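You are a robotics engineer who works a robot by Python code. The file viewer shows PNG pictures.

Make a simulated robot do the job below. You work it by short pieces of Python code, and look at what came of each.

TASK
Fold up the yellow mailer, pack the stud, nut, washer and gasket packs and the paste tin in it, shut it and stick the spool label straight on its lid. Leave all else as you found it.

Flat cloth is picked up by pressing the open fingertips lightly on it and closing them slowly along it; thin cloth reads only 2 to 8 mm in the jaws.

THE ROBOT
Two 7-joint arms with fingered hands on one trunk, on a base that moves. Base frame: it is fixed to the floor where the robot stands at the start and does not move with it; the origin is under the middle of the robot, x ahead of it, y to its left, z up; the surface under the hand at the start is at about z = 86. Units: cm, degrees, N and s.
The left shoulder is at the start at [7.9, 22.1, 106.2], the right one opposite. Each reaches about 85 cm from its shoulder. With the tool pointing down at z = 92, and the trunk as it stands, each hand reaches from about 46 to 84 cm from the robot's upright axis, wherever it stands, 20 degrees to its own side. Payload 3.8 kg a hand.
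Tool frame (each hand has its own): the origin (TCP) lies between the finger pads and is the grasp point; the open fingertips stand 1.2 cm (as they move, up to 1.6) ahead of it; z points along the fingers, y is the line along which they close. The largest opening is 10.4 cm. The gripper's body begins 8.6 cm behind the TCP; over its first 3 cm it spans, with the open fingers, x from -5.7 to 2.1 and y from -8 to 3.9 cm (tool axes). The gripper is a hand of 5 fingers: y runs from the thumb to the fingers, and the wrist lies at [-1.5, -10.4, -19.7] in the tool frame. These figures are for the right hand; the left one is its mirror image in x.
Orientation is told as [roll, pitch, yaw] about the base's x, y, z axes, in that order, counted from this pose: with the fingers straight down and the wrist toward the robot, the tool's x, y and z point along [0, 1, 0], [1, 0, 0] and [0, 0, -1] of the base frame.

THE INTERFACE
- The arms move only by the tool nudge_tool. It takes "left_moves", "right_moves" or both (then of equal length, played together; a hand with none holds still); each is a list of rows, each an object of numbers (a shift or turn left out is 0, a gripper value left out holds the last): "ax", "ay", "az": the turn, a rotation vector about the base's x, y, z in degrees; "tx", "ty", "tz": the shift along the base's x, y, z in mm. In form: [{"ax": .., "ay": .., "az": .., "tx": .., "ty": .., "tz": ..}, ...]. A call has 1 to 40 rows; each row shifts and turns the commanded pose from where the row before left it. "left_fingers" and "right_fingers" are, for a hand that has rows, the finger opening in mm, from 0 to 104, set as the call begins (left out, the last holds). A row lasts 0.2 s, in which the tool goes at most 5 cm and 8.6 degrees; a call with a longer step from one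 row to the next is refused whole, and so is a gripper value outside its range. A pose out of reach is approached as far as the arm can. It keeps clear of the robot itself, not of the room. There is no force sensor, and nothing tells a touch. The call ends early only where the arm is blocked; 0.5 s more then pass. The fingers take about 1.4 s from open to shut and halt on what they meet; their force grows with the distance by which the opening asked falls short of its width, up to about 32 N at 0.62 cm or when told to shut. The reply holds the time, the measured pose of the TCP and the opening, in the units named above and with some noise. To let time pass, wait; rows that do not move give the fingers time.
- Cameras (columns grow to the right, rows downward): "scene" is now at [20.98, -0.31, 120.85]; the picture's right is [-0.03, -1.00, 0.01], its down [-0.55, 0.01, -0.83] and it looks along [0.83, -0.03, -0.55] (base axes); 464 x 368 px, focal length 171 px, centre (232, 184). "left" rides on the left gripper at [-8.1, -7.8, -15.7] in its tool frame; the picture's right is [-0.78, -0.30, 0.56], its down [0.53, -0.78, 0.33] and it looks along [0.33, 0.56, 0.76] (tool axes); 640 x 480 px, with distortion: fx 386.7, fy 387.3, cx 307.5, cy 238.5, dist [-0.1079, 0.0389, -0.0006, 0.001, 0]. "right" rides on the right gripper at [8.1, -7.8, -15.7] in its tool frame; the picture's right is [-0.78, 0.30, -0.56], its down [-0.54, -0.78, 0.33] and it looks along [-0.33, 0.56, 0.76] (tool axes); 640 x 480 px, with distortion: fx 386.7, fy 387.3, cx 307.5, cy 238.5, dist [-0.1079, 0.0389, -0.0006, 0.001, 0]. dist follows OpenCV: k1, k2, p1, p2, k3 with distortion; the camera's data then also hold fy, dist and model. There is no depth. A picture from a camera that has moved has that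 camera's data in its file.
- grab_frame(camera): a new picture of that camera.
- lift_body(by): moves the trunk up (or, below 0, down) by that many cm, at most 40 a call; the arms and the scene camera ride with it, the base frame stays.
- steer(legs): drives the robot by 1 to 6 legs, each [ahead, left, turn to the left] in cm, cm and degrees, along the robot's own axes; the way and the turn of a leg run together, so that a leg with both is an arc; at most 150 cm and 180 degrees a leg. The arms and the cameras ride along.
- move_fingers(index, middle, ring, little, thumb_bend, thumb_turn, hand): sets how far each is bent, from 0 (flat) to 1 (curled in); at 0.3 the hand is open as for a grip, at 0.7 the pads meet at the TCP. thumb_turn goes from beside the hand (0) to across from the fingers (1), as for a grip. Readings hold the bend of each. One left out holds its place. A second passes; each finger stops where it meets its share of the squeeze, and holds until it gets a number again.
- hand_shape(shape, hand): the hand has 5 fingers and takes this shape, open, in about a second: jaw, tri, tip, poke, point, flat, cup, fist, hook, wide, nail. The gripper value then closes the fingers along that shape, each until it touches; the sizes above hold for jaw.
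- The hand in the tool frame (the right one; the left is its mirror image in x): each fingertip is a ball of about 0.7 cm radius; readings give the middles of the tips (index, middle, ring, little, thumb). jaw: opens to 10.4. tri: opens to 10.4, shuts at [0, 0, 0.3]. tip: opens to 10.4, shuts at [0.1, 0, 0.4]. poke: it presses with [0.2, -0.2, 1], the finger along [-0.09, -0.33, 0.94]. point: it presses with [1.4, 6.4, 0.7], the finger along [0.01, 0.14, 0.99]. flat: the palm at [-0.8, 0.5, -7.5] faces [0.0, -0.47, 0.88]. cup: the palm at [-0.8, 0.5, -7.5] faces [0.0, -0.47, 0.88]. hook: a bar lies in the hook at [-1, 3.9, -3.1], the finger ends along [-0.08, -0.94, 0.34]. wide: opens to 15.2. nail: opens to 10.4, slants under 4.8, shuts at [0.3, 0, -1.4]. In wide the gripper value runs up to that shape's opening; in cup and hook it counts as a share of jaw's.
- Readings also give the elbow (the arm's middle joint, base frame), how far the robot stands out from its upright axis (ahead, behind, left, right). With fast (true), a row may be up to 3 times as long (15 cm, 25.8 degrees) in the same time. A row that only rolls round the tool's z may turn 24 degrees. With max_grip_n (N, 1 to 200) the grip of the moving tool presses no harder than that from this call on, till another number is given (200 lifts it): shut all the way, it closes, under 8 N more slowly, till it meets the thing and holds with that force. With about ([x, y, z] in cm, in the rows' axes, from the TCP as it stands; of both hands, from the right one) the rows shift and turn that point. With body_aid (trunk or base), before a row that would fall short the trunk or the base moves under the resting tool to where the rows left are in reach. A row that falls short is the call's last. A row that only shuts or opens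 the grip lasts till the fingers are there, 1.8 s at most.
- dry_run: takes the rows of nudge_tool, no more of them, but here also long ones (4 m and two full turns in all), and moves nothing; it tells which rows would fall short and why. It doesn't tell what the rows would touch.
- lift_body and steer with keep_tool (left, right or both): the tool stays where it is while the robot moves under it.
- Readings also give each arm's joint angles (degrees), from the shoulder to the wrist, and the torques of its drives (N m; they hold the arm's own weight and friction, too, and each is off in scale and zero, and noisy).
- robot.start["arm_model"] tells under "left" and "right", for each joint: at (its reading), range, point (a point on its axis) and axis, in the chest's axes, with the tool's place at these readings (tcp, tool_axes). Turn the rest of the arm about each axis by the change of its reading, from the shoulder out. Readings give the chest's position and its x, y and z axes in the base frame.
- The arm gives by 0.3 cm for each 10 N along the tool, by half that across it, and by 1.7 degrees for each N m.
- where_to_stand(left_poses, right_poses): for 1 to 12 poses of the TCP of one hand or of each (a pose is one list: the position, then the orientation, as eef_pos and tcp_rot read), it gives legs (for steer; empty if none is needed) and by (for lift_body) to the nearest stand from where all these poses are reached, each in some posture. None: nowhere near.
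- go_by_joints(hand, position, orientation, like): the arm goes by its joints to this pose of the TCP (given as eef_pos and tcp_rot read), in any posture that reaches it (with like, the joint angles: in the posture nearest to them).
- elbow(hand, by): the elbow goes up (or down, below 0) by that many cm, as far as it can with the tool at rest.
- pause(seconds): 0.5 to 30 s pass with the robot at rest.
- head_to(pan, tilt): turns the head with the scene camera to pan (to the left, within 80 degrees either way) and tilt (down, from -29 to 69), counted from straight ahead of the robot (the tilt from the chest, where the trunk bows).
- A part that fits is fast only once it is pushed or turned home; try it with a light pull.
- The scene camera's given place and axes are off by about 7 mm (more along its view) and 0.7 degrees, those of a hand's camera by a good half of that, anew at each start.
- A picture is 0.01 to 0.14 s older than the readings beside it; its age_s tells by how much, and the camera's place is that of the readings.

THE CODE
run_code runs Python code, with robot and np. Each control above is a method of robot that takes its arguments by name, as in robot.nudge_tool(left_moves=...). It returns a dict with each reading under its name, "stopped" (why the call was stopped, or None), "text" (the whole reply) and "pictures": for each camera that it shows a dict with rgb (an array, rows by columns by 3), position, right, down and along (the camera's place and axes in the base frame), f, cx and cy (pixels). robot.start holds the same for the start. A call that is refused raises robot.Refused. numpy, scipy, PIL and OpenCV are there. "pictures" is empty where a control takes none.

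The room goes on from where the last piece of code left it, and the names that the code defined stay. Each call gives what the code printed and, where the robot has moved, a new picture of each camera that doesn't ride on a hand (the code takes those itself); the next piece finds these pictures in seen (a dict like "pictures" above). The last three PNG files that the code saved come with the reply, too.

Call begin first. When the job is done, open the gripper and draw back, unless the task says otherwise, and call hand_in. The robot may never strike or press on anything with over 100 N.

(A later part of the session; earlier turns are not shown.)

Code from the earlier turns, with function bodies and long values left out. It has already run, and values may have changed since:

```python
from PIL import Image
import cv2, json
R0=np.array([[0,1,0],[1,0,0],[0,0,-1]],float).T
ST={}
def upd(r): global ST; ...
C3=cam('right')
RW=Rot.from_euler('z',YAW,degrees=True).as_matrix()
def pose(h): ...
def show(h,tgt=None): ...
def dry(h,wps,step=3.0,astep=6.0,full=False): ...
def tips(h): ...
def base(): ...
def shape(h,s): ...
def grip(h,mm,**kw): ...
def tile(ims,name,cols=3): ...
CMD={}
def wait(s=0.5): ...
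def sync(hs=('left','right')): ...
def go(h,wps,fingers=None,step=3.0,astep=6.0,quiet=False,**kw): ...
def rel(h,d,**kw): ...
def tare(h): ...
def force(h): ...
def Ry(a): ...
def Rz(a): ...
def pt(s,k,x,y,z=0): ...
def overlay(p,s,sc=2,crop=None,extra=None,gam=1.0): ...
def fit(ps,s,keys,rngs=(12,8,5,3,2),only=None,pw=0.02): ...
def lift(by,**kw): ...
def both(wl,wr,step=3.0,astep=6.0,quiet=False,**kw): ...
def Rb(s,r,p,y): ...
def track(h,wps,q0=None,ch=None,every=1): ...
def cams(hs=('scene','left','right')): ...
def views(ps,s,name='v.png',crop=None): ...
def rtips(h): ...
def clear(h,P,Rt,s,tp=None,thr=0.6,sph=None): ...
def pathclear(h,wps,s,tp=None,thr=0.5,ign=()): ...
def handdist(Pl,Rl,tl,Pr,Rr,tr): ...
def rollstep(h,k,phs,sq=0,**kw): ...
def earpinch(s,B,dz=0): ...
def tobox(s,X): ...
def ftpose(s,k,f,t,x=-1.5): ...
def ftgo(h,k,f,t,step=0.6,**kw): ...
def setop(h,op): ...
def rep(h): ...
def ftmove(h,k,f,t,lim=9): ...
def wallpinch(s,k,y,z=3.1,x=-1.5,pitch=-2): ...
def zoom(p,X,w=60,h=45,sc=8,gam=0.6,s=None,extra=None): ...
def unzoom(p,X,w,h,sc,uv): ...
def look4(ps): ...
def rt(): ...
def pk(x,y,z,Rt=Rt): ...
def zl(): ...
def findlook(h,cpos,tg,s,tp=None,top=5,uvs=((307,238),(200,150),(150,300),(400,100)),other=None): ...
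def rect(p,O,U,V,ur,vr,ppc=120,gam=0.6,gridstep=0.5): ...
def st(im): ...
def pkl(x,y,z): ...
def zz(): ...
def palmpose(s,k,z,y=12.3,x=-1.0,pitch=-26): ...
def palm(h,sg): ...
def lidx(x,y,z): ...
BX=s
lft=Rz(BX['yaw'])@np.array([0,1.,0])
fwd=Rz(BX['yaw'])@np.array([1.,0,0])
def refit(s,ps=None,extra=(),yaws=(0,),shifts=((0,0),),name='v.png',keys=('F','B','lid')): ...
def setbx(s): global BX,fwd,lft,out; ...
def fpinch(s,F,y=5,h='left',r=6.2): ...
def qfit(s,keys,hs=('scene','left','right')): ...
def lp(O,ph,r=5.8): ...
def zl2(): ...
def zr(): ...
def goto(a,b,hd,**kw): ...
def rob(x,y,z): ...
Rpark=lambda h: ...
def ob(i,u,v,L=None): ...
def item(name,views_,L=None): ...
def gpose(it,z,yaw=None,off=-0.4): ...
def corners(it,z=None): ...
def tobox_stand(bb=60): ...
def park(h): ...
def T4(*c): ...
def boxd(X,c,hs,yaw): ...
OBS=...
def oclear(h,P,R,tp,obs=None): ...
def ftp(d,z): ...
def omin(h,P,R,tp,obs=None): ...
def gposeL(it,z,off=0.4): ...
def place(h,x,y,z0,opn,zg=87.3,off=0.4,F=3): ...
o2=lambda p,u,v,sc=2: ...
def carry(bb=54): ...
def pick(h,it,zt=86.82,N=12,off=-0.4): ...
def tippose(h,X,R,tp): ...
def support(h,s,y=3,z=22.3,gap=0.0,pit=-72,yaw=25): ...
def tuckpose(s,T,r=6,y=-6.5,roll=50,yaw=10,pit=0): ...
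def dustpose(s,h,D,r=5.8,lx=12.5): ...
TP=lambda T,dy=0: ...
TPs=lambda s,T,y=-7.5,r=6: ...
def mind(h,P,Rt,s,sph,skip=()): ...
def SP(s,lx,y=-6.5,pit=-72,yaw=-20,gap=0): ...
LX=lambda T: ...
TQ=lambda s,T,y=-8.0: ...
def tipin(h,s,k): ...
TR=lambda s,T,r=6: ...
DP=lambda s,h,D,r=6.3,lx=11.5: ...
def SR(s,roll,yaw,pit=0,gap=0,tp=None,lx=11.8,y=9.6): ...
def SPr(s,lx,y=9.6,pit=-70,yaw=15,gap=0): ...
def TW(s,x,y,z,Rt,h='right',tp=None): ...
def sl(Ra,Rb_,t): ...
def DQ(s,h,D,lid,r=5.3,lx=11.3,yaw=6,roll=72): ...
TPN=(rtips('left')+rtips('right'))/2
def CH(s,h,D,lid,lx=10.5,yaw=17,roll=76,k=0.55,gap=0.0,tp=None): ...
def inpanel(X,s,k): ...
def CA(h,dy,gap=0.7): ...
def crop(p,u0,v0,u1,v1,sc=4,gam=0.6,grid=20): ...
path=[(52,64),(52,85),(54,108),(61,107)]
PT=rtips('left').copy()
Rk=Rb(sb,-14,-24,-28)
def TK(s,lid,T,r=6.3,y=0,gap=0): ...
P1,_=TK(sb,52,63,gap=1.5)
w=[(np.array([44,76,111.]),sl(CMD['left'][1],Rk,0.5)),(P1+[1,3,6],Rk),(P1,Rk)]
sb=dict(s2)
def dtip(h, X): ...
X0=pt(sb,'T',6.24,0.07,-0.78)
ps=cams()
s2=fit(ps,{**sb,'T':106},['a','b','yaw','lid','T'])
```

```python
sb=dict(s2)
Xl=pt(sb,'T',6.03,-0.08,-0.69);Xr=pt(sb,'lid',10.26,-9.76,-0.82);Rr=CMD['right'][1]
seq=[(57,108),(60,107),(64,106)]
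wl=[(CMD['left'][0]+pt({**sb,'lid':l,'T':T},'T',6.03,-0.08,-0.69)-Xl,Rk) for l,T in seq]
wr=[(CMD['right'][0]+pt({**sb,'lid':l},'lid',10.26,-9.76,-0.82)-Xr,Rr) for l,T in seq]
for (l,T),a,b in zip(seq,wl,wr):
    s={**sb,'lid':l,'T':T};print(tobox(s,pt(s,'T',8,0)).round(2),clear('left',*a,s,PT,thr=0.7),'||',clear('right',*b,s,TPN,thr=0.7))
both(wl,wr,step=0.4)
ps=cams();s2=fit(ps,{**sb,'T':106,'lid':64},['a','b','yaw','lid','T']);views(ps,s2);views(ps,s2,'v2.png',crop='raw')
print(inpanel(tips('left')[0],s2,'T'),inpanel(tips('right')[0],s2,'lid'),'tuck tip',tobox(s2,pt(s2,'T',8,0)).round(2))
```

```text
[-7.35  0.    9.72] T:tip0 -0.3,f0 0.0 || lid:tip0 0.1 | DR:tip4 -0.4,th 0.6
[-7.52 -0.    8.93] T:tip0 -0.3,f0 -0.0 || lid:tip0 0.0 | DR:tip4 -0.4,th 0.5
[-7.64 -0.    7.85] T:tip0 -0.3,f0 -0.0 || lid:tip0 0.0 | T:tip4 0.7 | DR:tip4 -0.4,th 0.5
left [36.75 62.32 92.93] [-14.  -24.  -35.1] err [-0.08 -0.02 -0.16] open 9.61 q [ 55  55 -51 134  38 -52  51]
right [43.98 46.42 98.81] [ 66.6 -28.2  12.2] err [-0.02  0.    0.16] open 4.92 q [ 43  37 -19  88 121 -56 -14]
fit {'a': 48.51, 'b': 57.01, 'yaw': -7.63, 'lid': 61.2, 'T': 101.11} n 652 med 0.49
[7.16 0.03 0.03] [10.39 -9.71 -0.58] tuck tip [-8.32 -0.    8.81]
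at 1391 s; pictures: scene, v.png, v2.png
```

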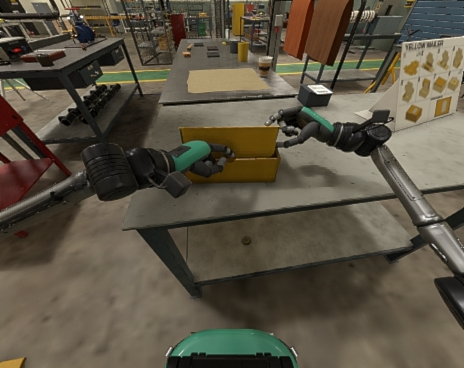

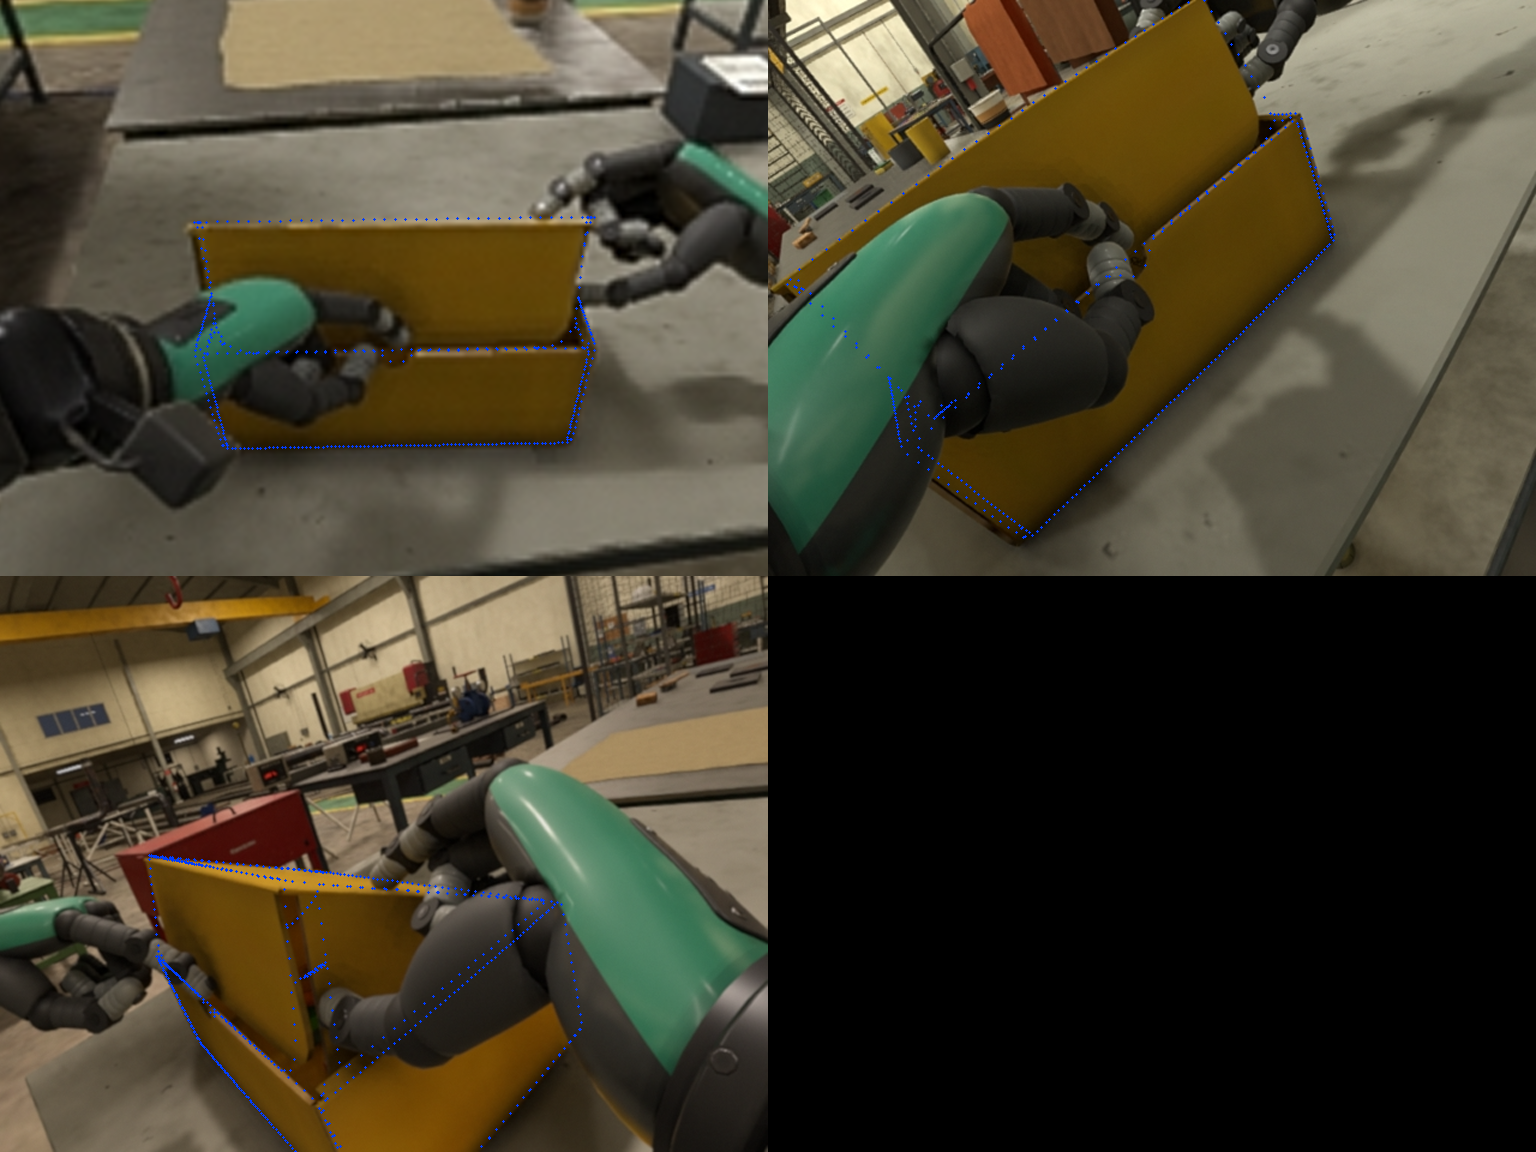

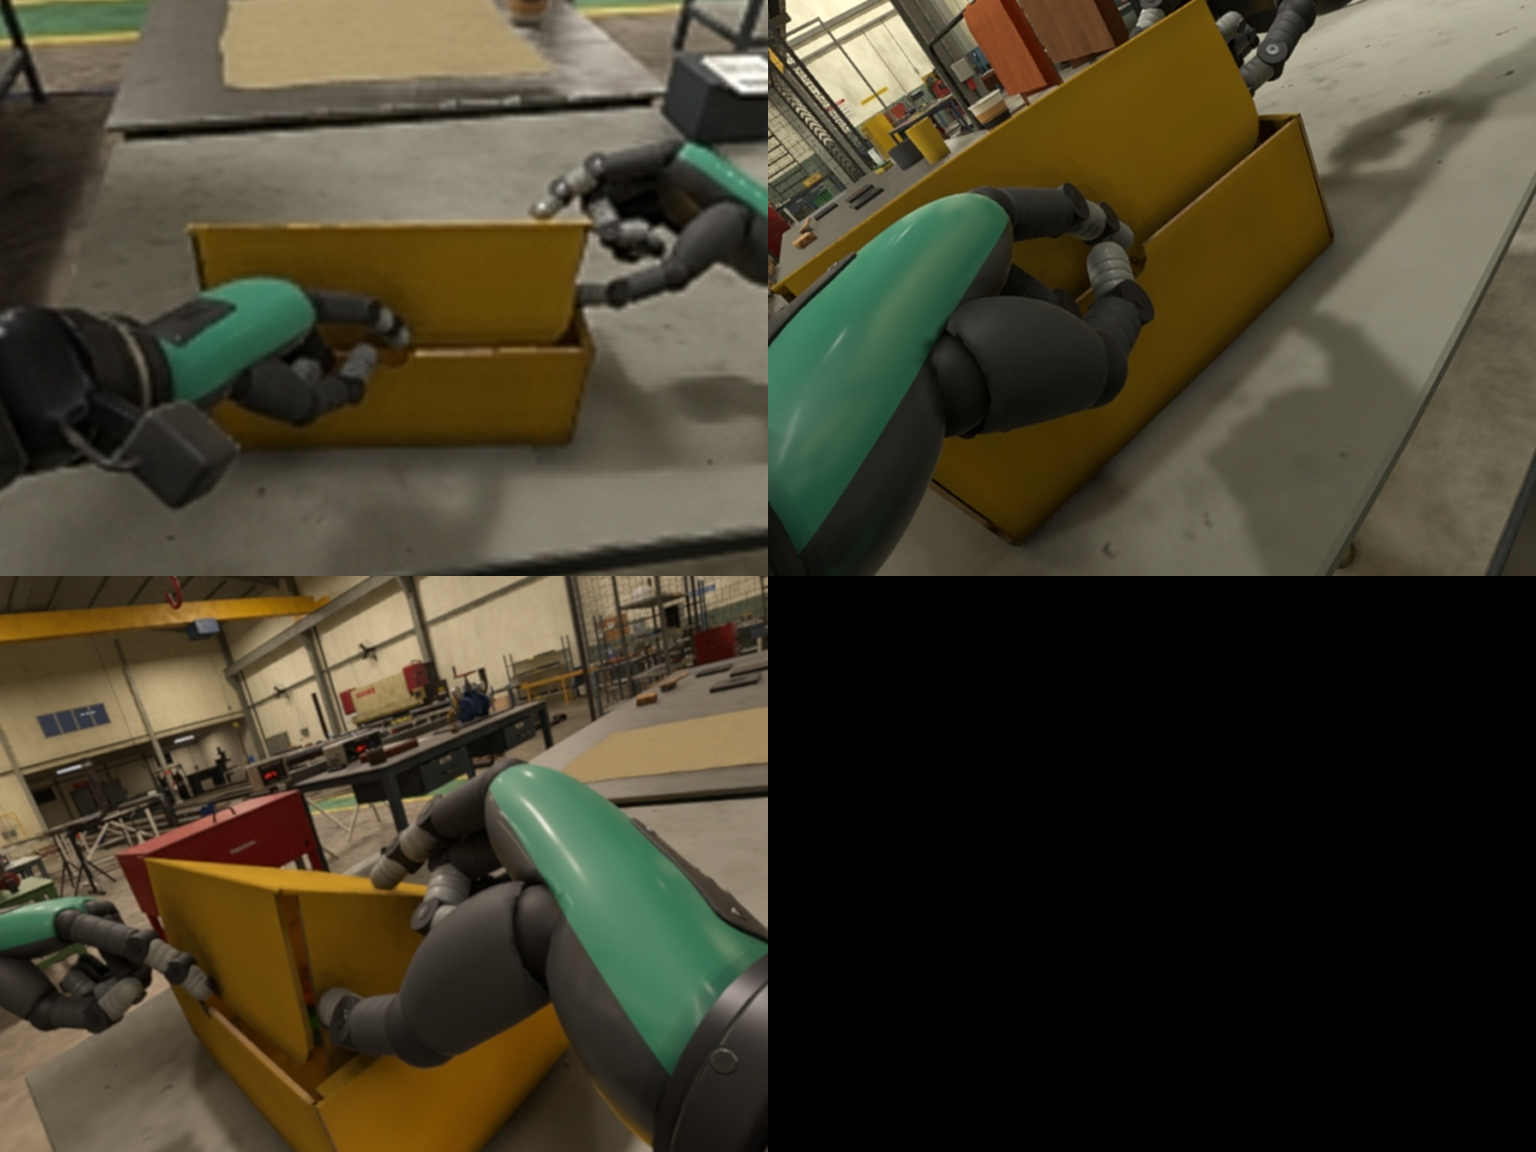

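```python
sb={**s2,'lid':62.5,'T':106}
Xi=tips('right')[0].copy();Ri=CMD['right'][1];off=Ri.T@(Xi-pose('right')[0])
Xc=CMD['right'][0]+Ri@off
R2=Rz(sb['yaw'])@Ry(9)@Rz(-sb['yaw'])@Ri
d=pt({**sb,'lid':68},'lid',10.3,-9.7,-0.8)-pt(sb,'lid',10.3,-9.7,-0.8)
wr=[(Xc+d*0.5-lft*0.2-sl(Ri,R2,0.6)@off,sl(Ri,R2,0.6)),(Xc+d-lft*0.4-R2@off,R2)]
s={**sb,'lid':68,'T':107};print(clear('right',*wr[-1],s,rtips('right'),thr=0.7))
go('right',wr,step=0.3,astep=2)
ps=cams();views(ps,s2,'v2.png',crop='raw')
s2=fit(ps,s,['a','b','yaw','lid','T'],rngs=(8,5,3,2))
print(inpanel(tips('left')[0],s2,'T'),inpanel(tips('right')[0],s2,'lid'),'tuck tip',tobox(s2,pt(s2,'T',8,0)).round(2))
```

```text
lid:tip0 -0.2,f0 0.4 | T:tip4 0.2 | DR:tip4 0.3
right [43.25 45.98 98.4 ] [ 69.9 -20.   10.8] err [-0.03 -0.12  0.19] open 3.69 q [ 44  40 -20  89 120 -56  -4]
fit {'a': 48.62, 'b': 56.96, 'yaw': -8.34, 'lid': 69.35, 'T': 101.99} n 803 med 0.38
[ 4.84 -0.13 -0.62] [ 10.84 -10.38  -0.75] tuck tip [-8.06  0.    6.42]
at 1393 s; pictures: scene, v2.png
```

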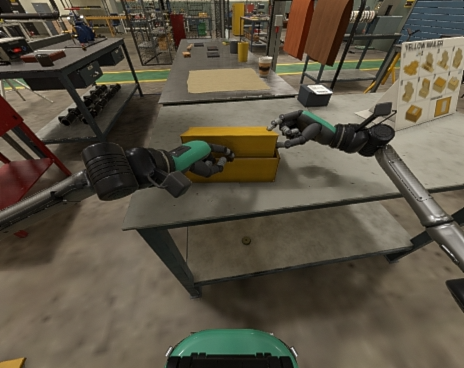

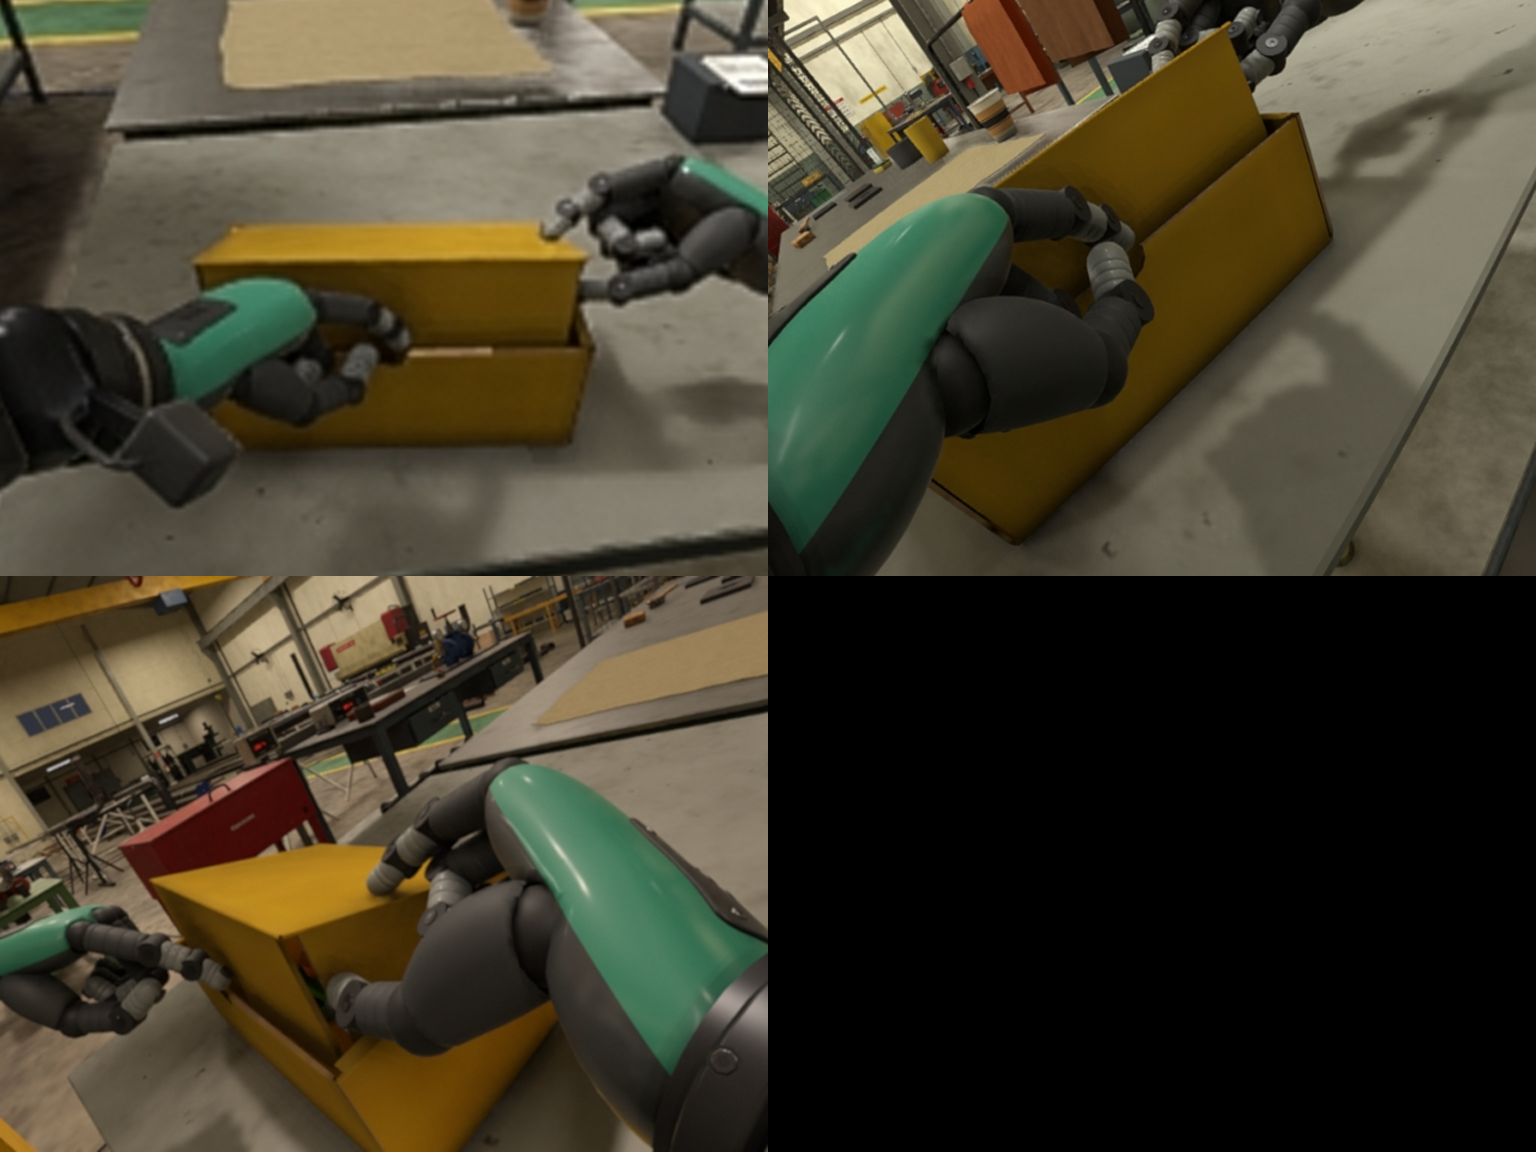

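```python
sb={**s2,'DL':91,'DR':91};setbx(sb)
Rp=Rb(sb,-12,-14,-30)
def LP(s,lid,lx=13.5,y=1.0,gap=0,Rt=None): return tippose('left',pt({**s,'lid':lid},'lid',lx,y,-0.83-gap),Rp if Rt is None else Rt,PT)
P0=CMD['left'][0]
w=[(P0-fwd*1.2+[0,0,0.6],Rk),(P0-fwd*1.5+[0,0,7],Rk),LP(sb,69,gap=2.2),LP(sb,69,gap=0.3)]
print(pathclear('left',w[1:3],sb,thr=0.3,ign=('T',)),dry('left',w+[LP(sb,90)]))
print(clear('left',*LP(sb,90),{**sb,'lid':90,'T':93},PT,thr=1.0),handdist(*LP(sb,69),PT,*CMD['right'],TPN))
go('left',w,step=1.5)
go('left',LP(sb,71),step=0.5)
P0,Rr=CMD['right']
go('right',[(P0-lft*2+[0,0,0.8],Rr),(P0-lft*8+[0,0,3],Rr),(P0-lft*12-fwd*3+[0,0,4],Rr)],step=1.5)
ps=cams();s2=fit(ps,{**sb,'lid':71},['a','b','yaw','lid','T'],rngs=(8,5,3,2));views(ps,s2)
```

```text
True every row is in reach
lid:tip0 -0.0,f0 0.8 tip0-tip0 10.2
left [40.94 63.35 98.42] [-11.9 -14.1 -38.3] err [-0.12  0.   -0.36] open 0.01 q [ 72  49 -50 120  63 -65  36]
left [40.7  63.36 98.12] [-12.  -14.3 -38.3] err [-0.07 -0.03  0.05] open 0.01 q [ 71  49 -50 121  62 -64  37]
right [ 38.52  34.69 102.29] [ 69.9 -19.7  10.7] err [-0.05  0.02  0.08] open 4.72 q [ 39  51  -8  86 131 -68  -6]
fit {'a': 48.79, 'b': 57.13, 'yaw': -8.57, 'lid': 71.67, 'T': 95.77} n 986 med 0.45
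at 1399 s; pictures: scene, v.png
```

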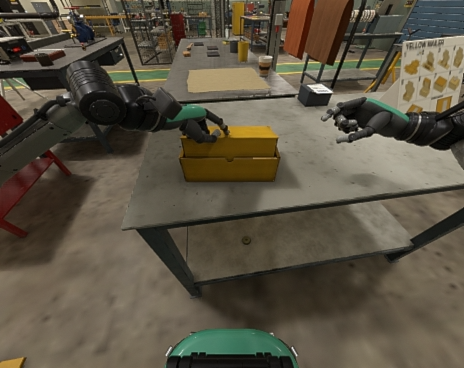

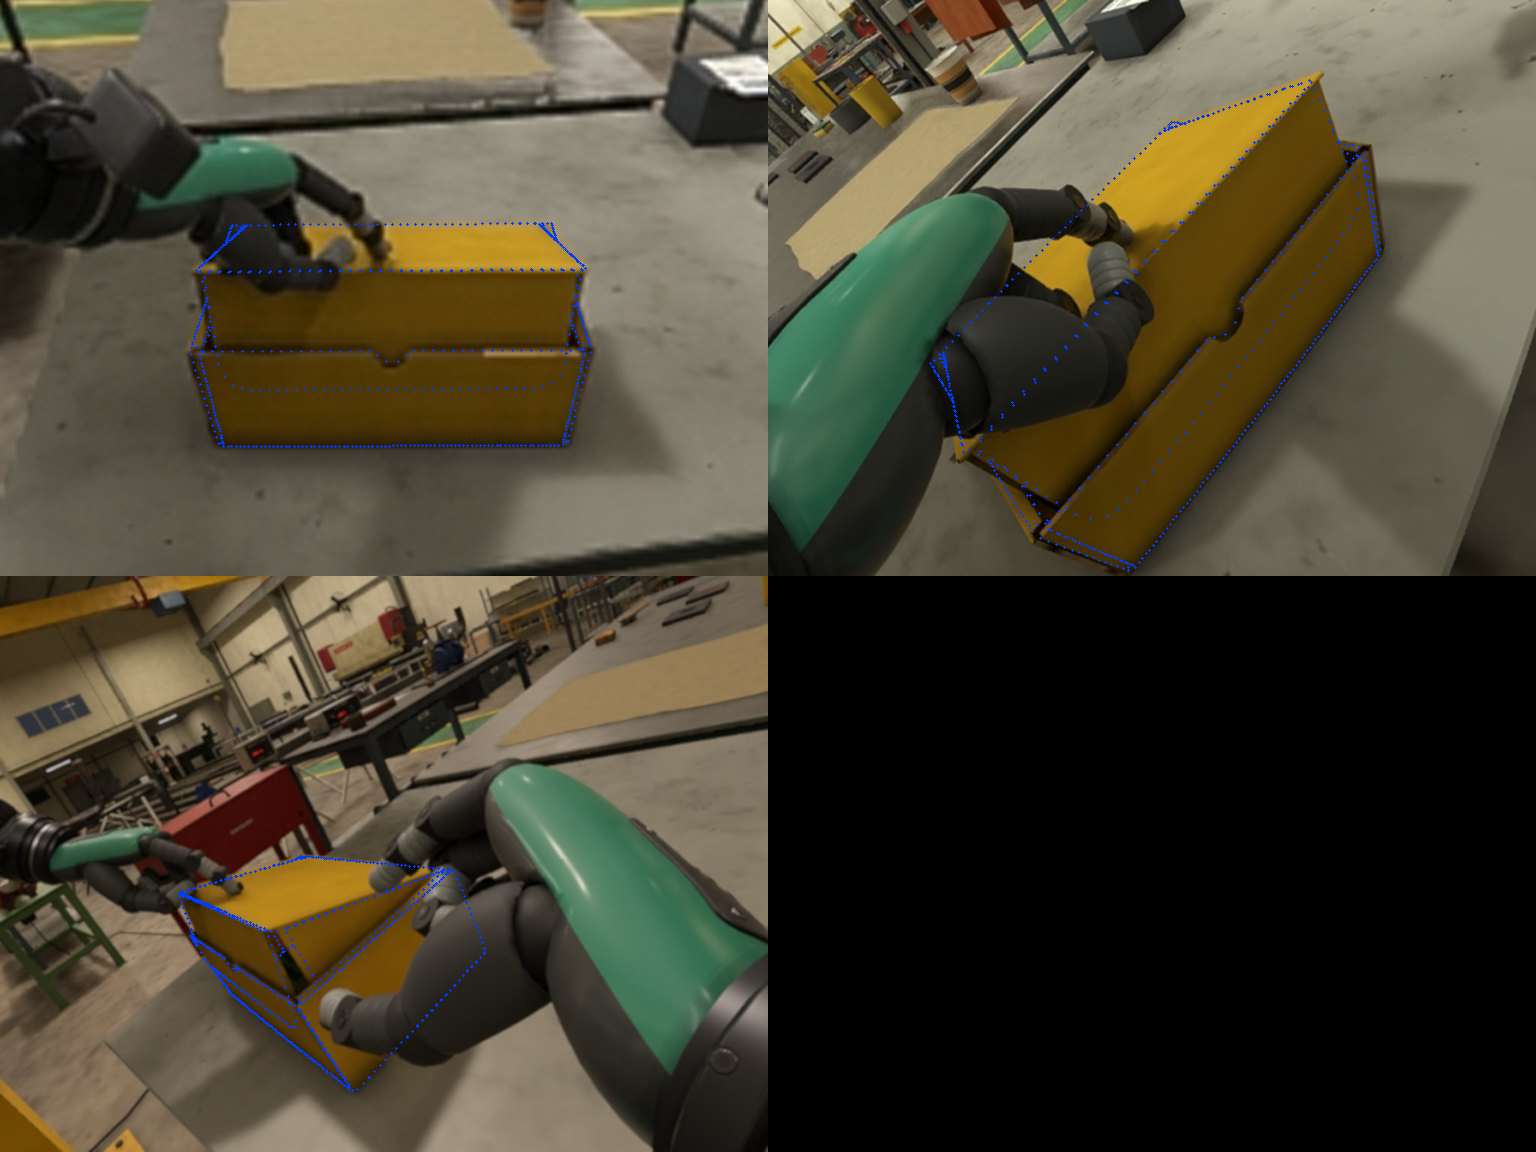

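```python
sb=dict(s2);tare('left')
for l in(75,79,83,86,88):
    go('left',LP(sb,l),step=0.5,quiet=True);f=force('left')
    print(l,tobox(sb,tips('left')[0]).round(2),f.round(1),rtips('left')[0].round(2))
    if f[2]>12: break
ps=cams();s2=fit(ps,{**sb,'lid':87,'T':92},['a','b','yaw','lid'],rngs=(8,5,3,2));views(ps,s2,crop='raw')
```

```text
75 [-4.5   0.92 12.91] [-1.5 -0.1  1.1] [ 1.44  6.2  -0.01]
79 [-4.8   0.97 12.11] [-1.2  0.2  1.1] [ 1.38  6.37 -0.12]
83 [-4.96  0.94 11.21] [-1.7  1.8  1.1] [1.23 6.26 0.02]
86 [-5.16  0.88 10.4 ] [-0.7  1.5  1.6] [1.44 6.23 0.01]
88 [-5.21  0.87  9.99] [-0.8  0.7  0.9] [1.44 6.23 0.01]
fit {'a': 48.83, 'b': 57.13, 'yaw': -8.66, 'lid': 88.95} n 1162 med 0.48
at 1403 s; pictures: scene, v.png
```

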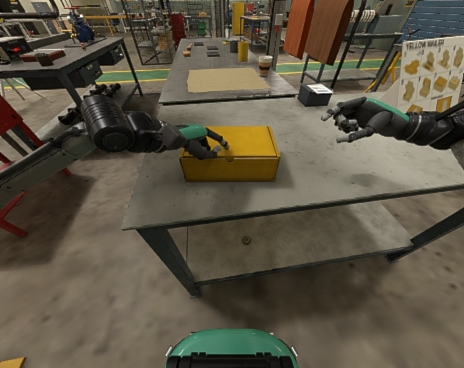

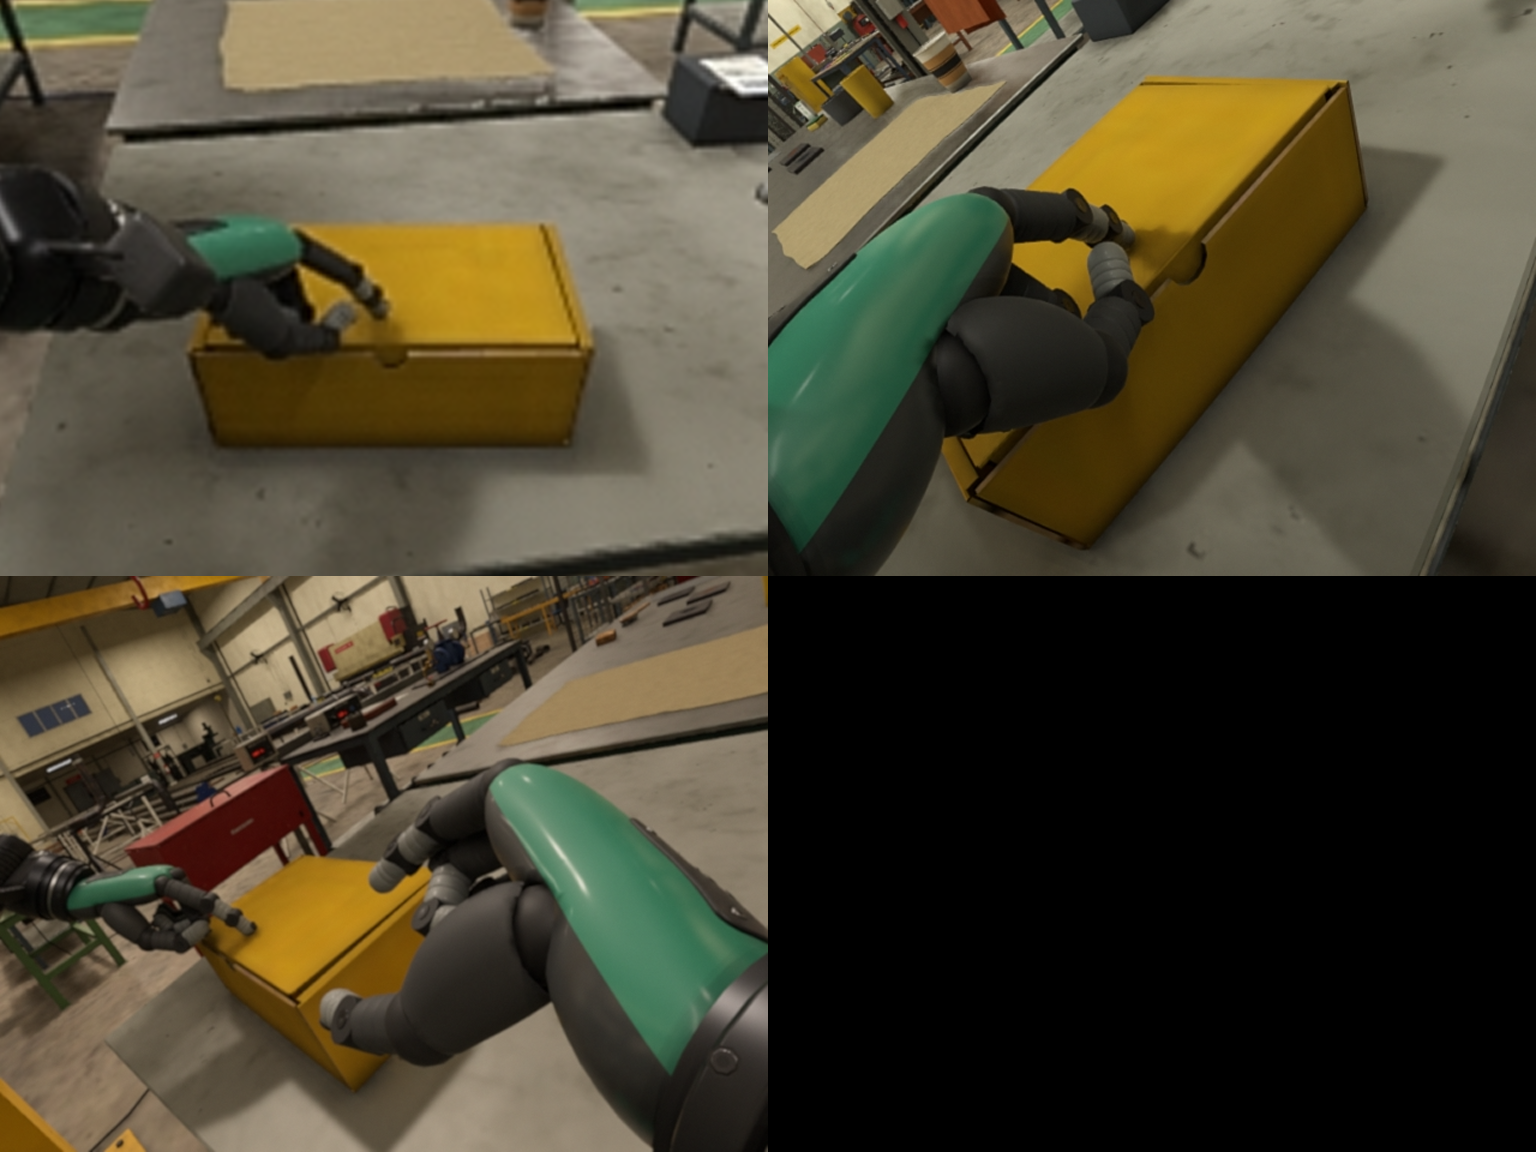

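```python
tare('left')
for i in range(10):
    rel('left',(0,0,-0.15),quiet=True);f=force('left');print(tobox(sb,tips('left')[0]).round(2),f.round(1),rtips('left')[0].round(2))
    if f[2]>6: break
wait(1)
rel('left',(0,0,1.5),step=0.5);rel('left',(-2,3,5));wait(2)
ps=cams();s2=fit(ps,{**sb,'lid':89,'T':92},['a','b','yaw','lid'],rngs=(8,5,3,2));views(ps,s2,crop='raw')
```

```text
[-5.21  0.85  9.85] [-1.5  0.9  1. ] [ 1.43  6.3  -0.01]
[-5.22  0.91  9.68] [-0.3  0.3  0.1] [ 1.43  6.3  -0.01]
[-5.13  0.94  9.47] [-0.5  0.1  0.5] [ 1.43  6.3  -0.01]
[-5.14  0.76  9.24] [-0.6  0.5  0.7] [ 1.43  6.3  -0.01]
[-5.19  0.92  9.25] [-0.8 -0.1  0.2] [ 1.43  6.22 -0.03]
[-5.29  0.97  9.17] [-0.5  0.3 -0.3] [ 1.43  6.22 -0.03]
[-5.3   0.87  8.95] [-1.   0.2  1. ] [ 1.52  6.24 -0.02]
[-5.29  0.87  8.94] [-0.7 -0.4  1.9] [ 1.52  6.24 -0.02]
[-5.11  1.04  8.79] [-0.3 -0.1  3.1] [ 1.37  6.39 -0.07]
[-5.1   0.95  8.74] [ 0.3 -1.4  3.6] [1.42 6.42 0.02]
left [39.85 63.56 94.09] [-12.  -14.1 -38.2] err [-0.13 -0.15 -0.1 ] open 9.61 q [ 66  51 -51 124  58 -60  38]
left [37.92 66.42 99.16] [-12.  -14.1 -38.2] err [-0.06 -0.3  -0.03] open 0.01 q [ 70  57 -47 128  67 -64  38]
fit {'a': 48.78, 'b': 57.06, 'yaw': -8.61, 'lid': 92.11} n 1296 med 0.49
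at 1414 s; pictures: scene, v.png
```

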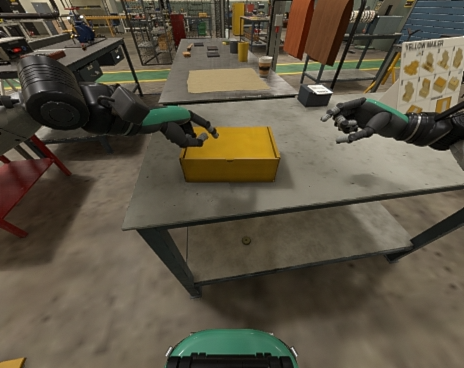

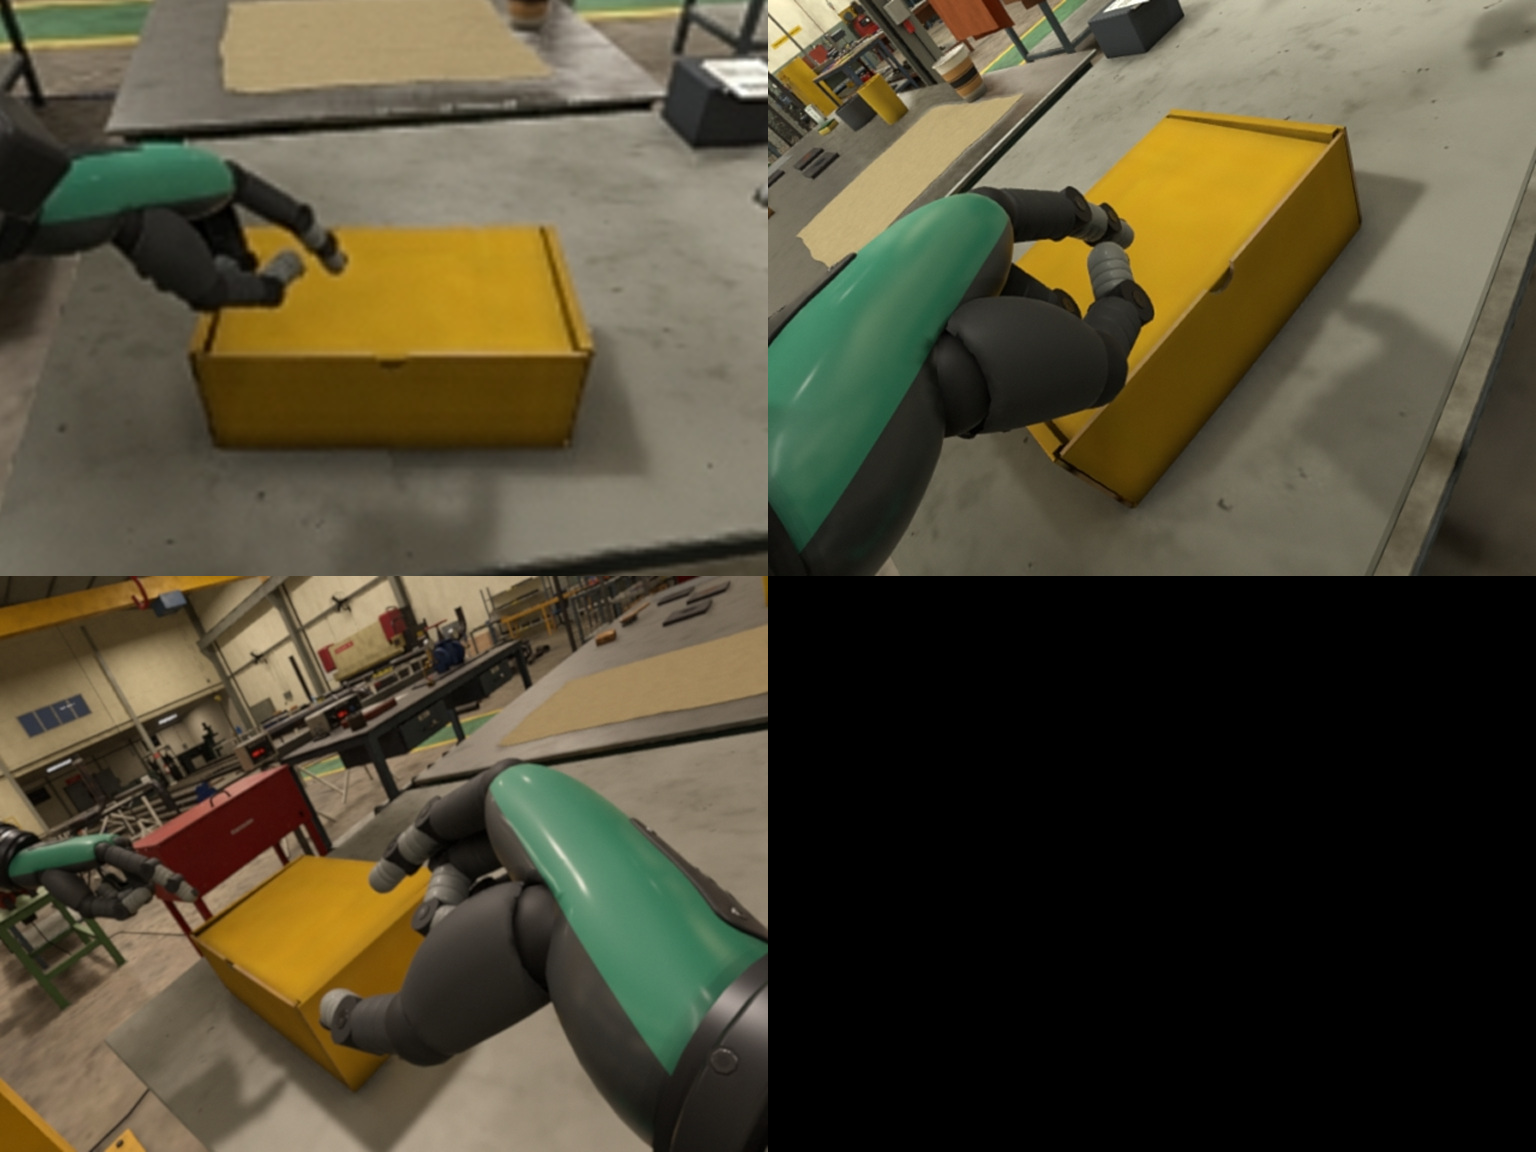

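```python
setbx({**s2,'T':90,'DL':90,'DR':90})
K=np.array([[386.7,0,307.5],[0,387.3,238.5],[0,0,1]]);Dd=np.array([-0.1079,0.0389,-0.0006,0.001,0])
im=C3['rgb'];und=cv2.undistort(im,K,Dd)
pts=np.array([(257,418),(527,394),(534,545),(279,581)],float);pts=(pts+0.5)/2-0.5
pu=cv2.undistortPoints(pts[:,None],K,Dd,P=K)[:,0]
Wd,Hd=25.75,16.9;sc=40;m=2
dst=(np.array([(0,0),(Wd,0),(Wd,Hd),(0,Hd)])+m)*sc
H=cv2.getPerspectiveTransform(pu.astype(np.float32),dst.astype(np.float32))
R_=cv2.warpPerspective(und,H,(int((Wd+2*m)*sc),int((Hd+2*m)*sc)),flags=cv2.INTER_CUBIC)
R_=(255*(R_/255.)**0.6).astype(np.uint8).copy()
for x in range(0,27,1):
    cv2.putText(R_,str(x),(int((x+m)*sc)-5,20),0,0.4,(0,0,255),1)
    for y in range(0,18): cv2.circle(R_,(int((x+m)*sc),int((y+m)*sc)),1,(0,0,255),-1)
for y in range(0,18): cv2.putText(R_,str(y),(5,int((y+m)*sc)),0,0.4,(0,0,255),1)
Image.fromarray(R_).save('card.png')
print(OBS)
```

```text
{'label': ((88.3, 7.7, 93.68), (5.7, 3.9, 0.12), -3), 'disp': ((92.1, 7.6, 89.7), (6, 5.9, 3.7), -2), 'card': ((69.5, -32, 103), (8.5, 23.5, 17), 14), 'table': ((64, 10, 80), (35, 75, 6.02), 0)}
at 1414 s; pictures: card.png
```

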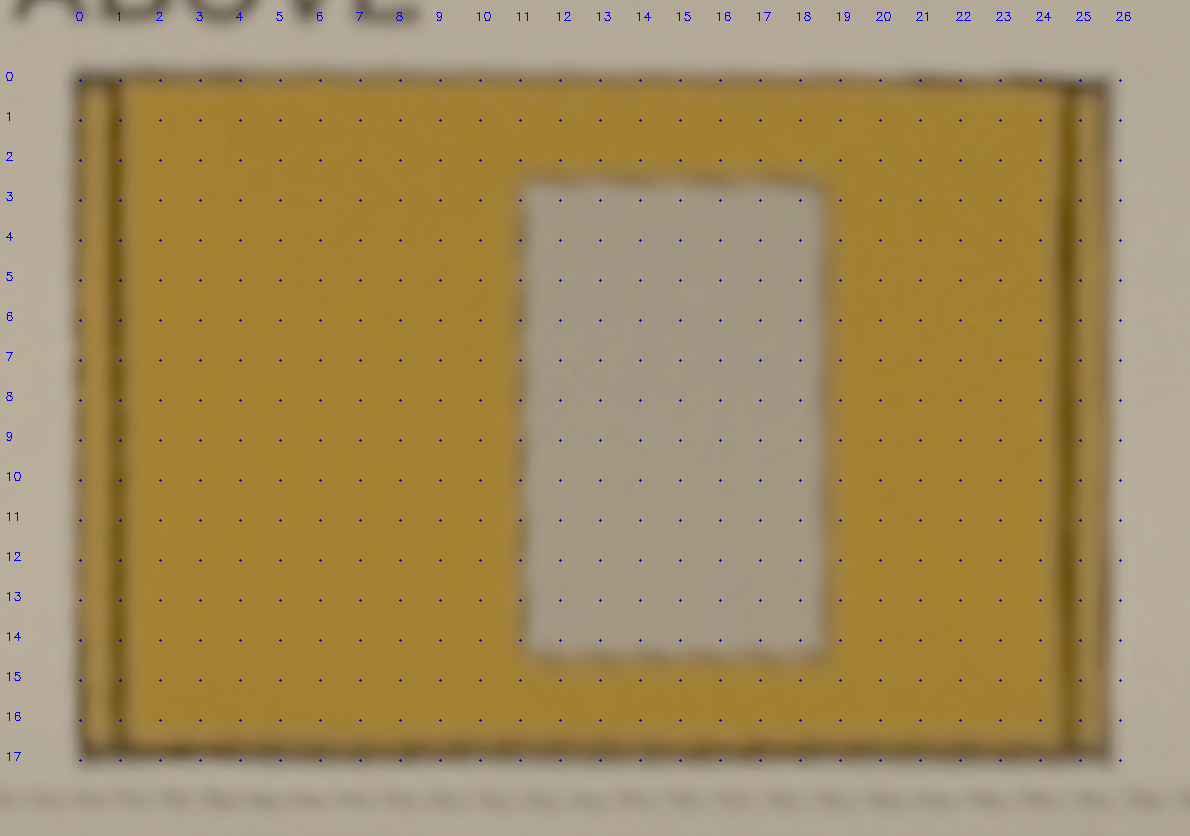

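```python
hd=base()[1]
wl=[(rob(46,14,108),CMD['left'][1]),(rob(42,30,108),Rz(hd-35)@R0)]
print(dry('left',wl));go('left',wl)
Rg=Rz(hd)@Ry(-62)@R0
wr=[(rob(56,-28,108),sl(CMD['right'][1],Rg,0.5)),(rob(60,-16,108),Rg)]
print(dry('right',wr),pathclear('right',wr,BX,thr=2));track('right',wr)
go('right',wr);print(ST['right_elbow'])
shape('right','tri');grip('right',40,max_grip_n=12);wait(0.5);print(rtips('right').round(2))
ps=cams();s2=fit(ps,BX,['a','b','yaw','lid'],rngs=(8,5,3,2));views(ps,s2)
```

```text
every row is in reach
left [ 34.92  89.47 107.86] [  0.    0.2 -44. ] err [-0.16 -0.19 -0.14] open 0.01 q [ 71  89 -27 120 107 -82   0]
every row is in reach True
[ 39.8  30.2 108. ] [ 38. -38.  -6.] [ 25  50  16 114  86 -51   9] e 0.00 elb [-5. 20. 93.]
[ 45.7  41.4 108. ] [ -0. -62.  -9.] [ 34  28 -20 130 -17 -54  41] e 0.00 elb [ 2. 29. 87.]
right [ 45.93  41.39 108.07] [  0.  -61.7  -9.3] err [ 0.27 -0.03  0.07] open 4.72 q [ 39  36 -26 130 -17 -57  51]
[12.66, 22.28, 89.61]
[[ 0.91  2.71  0.39]
 [-0.9   2.7   0.23]
 [-2.55 -0.75 -5.48]
 [-3.76 -0.74 -6.21]
 [ 0.01 -2.77  0.3 ]]
fit {'a': 48.84, 'b': 57.1, 'yaw': -9.41, 'lid': 92.19} n 875 med 0.33
at 1423 s; pictures: scene, v.png
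```

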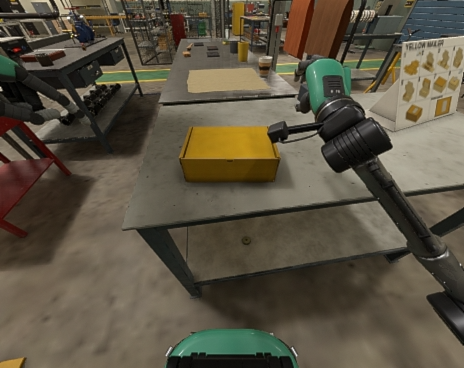

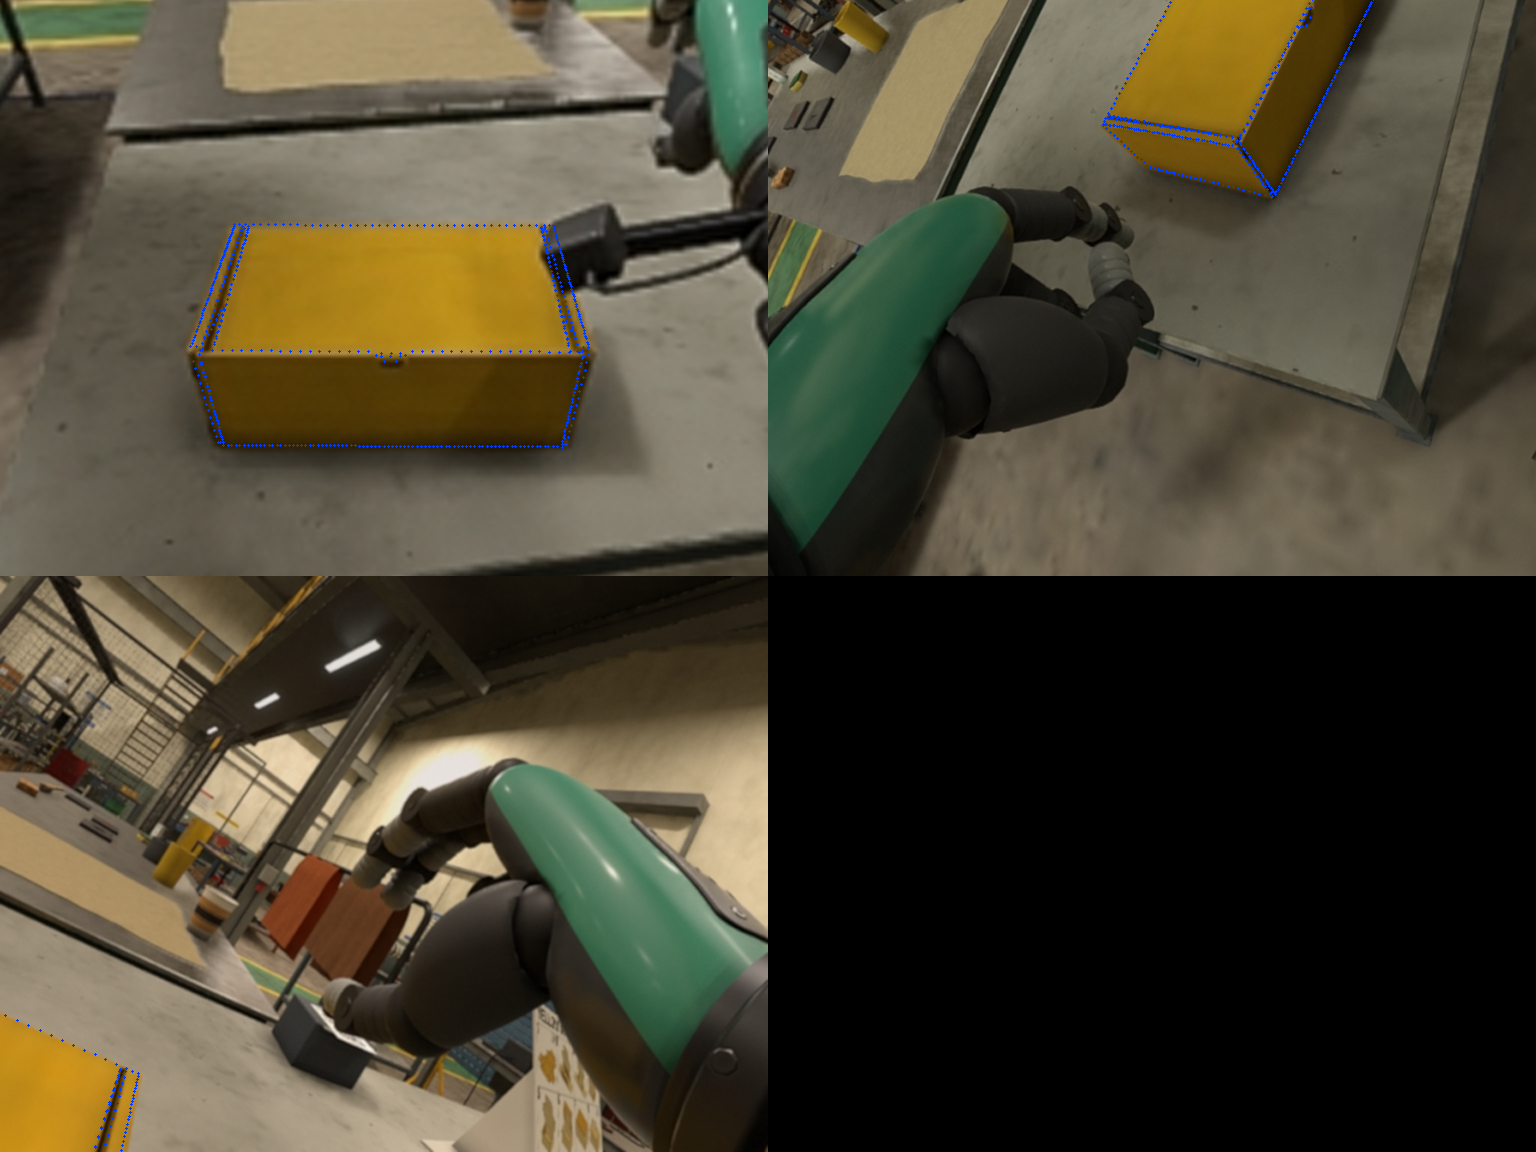

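```python
setbx({**s2,'yaw':-8.8})
def elb(h): return (RW.T@np.array(ST[h+'_elbow'])).round(1)
goto(-11,32,0)
lift(6)
sync(('left','right'))
upd(robot.elbow(hand='right',by=14));show('right');print(elb('right'))
goto(-3,31,0)
show('right');show('left');print(elb('right'),elb('left'))
ps=cams(('scene','right'))
LC=np.array([(82.35,4.14,93.65),(82.89,11.85,93.65),(93.67,3.69,93.65),(94.4,11.3,93.65)])
tile([overlay(ps[0],BX,2,extra=LC),overlay(ps[1],None,1.5,extra=LC)],'v.png',2)
```

```text
base (array([-11.6,  32.4]), -0.6000000000000014)
chest [-11.   32.2 117. ] [-24.2, 21.4]
right [ 48.83  15.34 113.9 ] [  0.3 -61.8  -1. ]  open 3.95 q [ 54  52 -48 125 -18 -60  74]
[  8.5 -11.9 104.5]
base (array([-2.8, 30.6]), 0.1999999999999993)
right [ 57.75  14.98 113.95] [  0.2 -61.7  -0. ]  open 3.95 q [ 54  52 -48 125 -17 -60  74]
left [ 39.26  60.9  113.98] [  0.    0.1 -34.9]  open 0.01 q [ 55  78 -13 117  99 -89   1]
[ 18.1 -12.7 104.3] [  8.8  81.5 114.2]
Traceback (most recent call last):
  File "code258", line 11, in <module>
    tile([overlay(ps[0],BX,2,extra=LC),overlay(ps[1],None,1.5,extra=LC)],'v.png',2)
    ~~~~^^^^^^^^^^^^^^^^^^^^^^^^^^^^^^^^^^^^^^^^^^^^^^^^^^^^^^^^^^^^^^^^^^^^^^^^^^^
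  File "code17", line 33, in tile
    Image.fromarray(np.vstack([np.hstack(ims[i:i+cols]) for i in range(0,len(ims),cols)])).save(name)
                               ~~~~~~~~~^^^^^^^^^^^^^^^
ValueError: all the input array dimensions except for the concatenation axis must match exactly, but along dimension 0, the array at index 0 has size 736 and the array at index 1 has size 720
at 1436 s; pictures: scene
```

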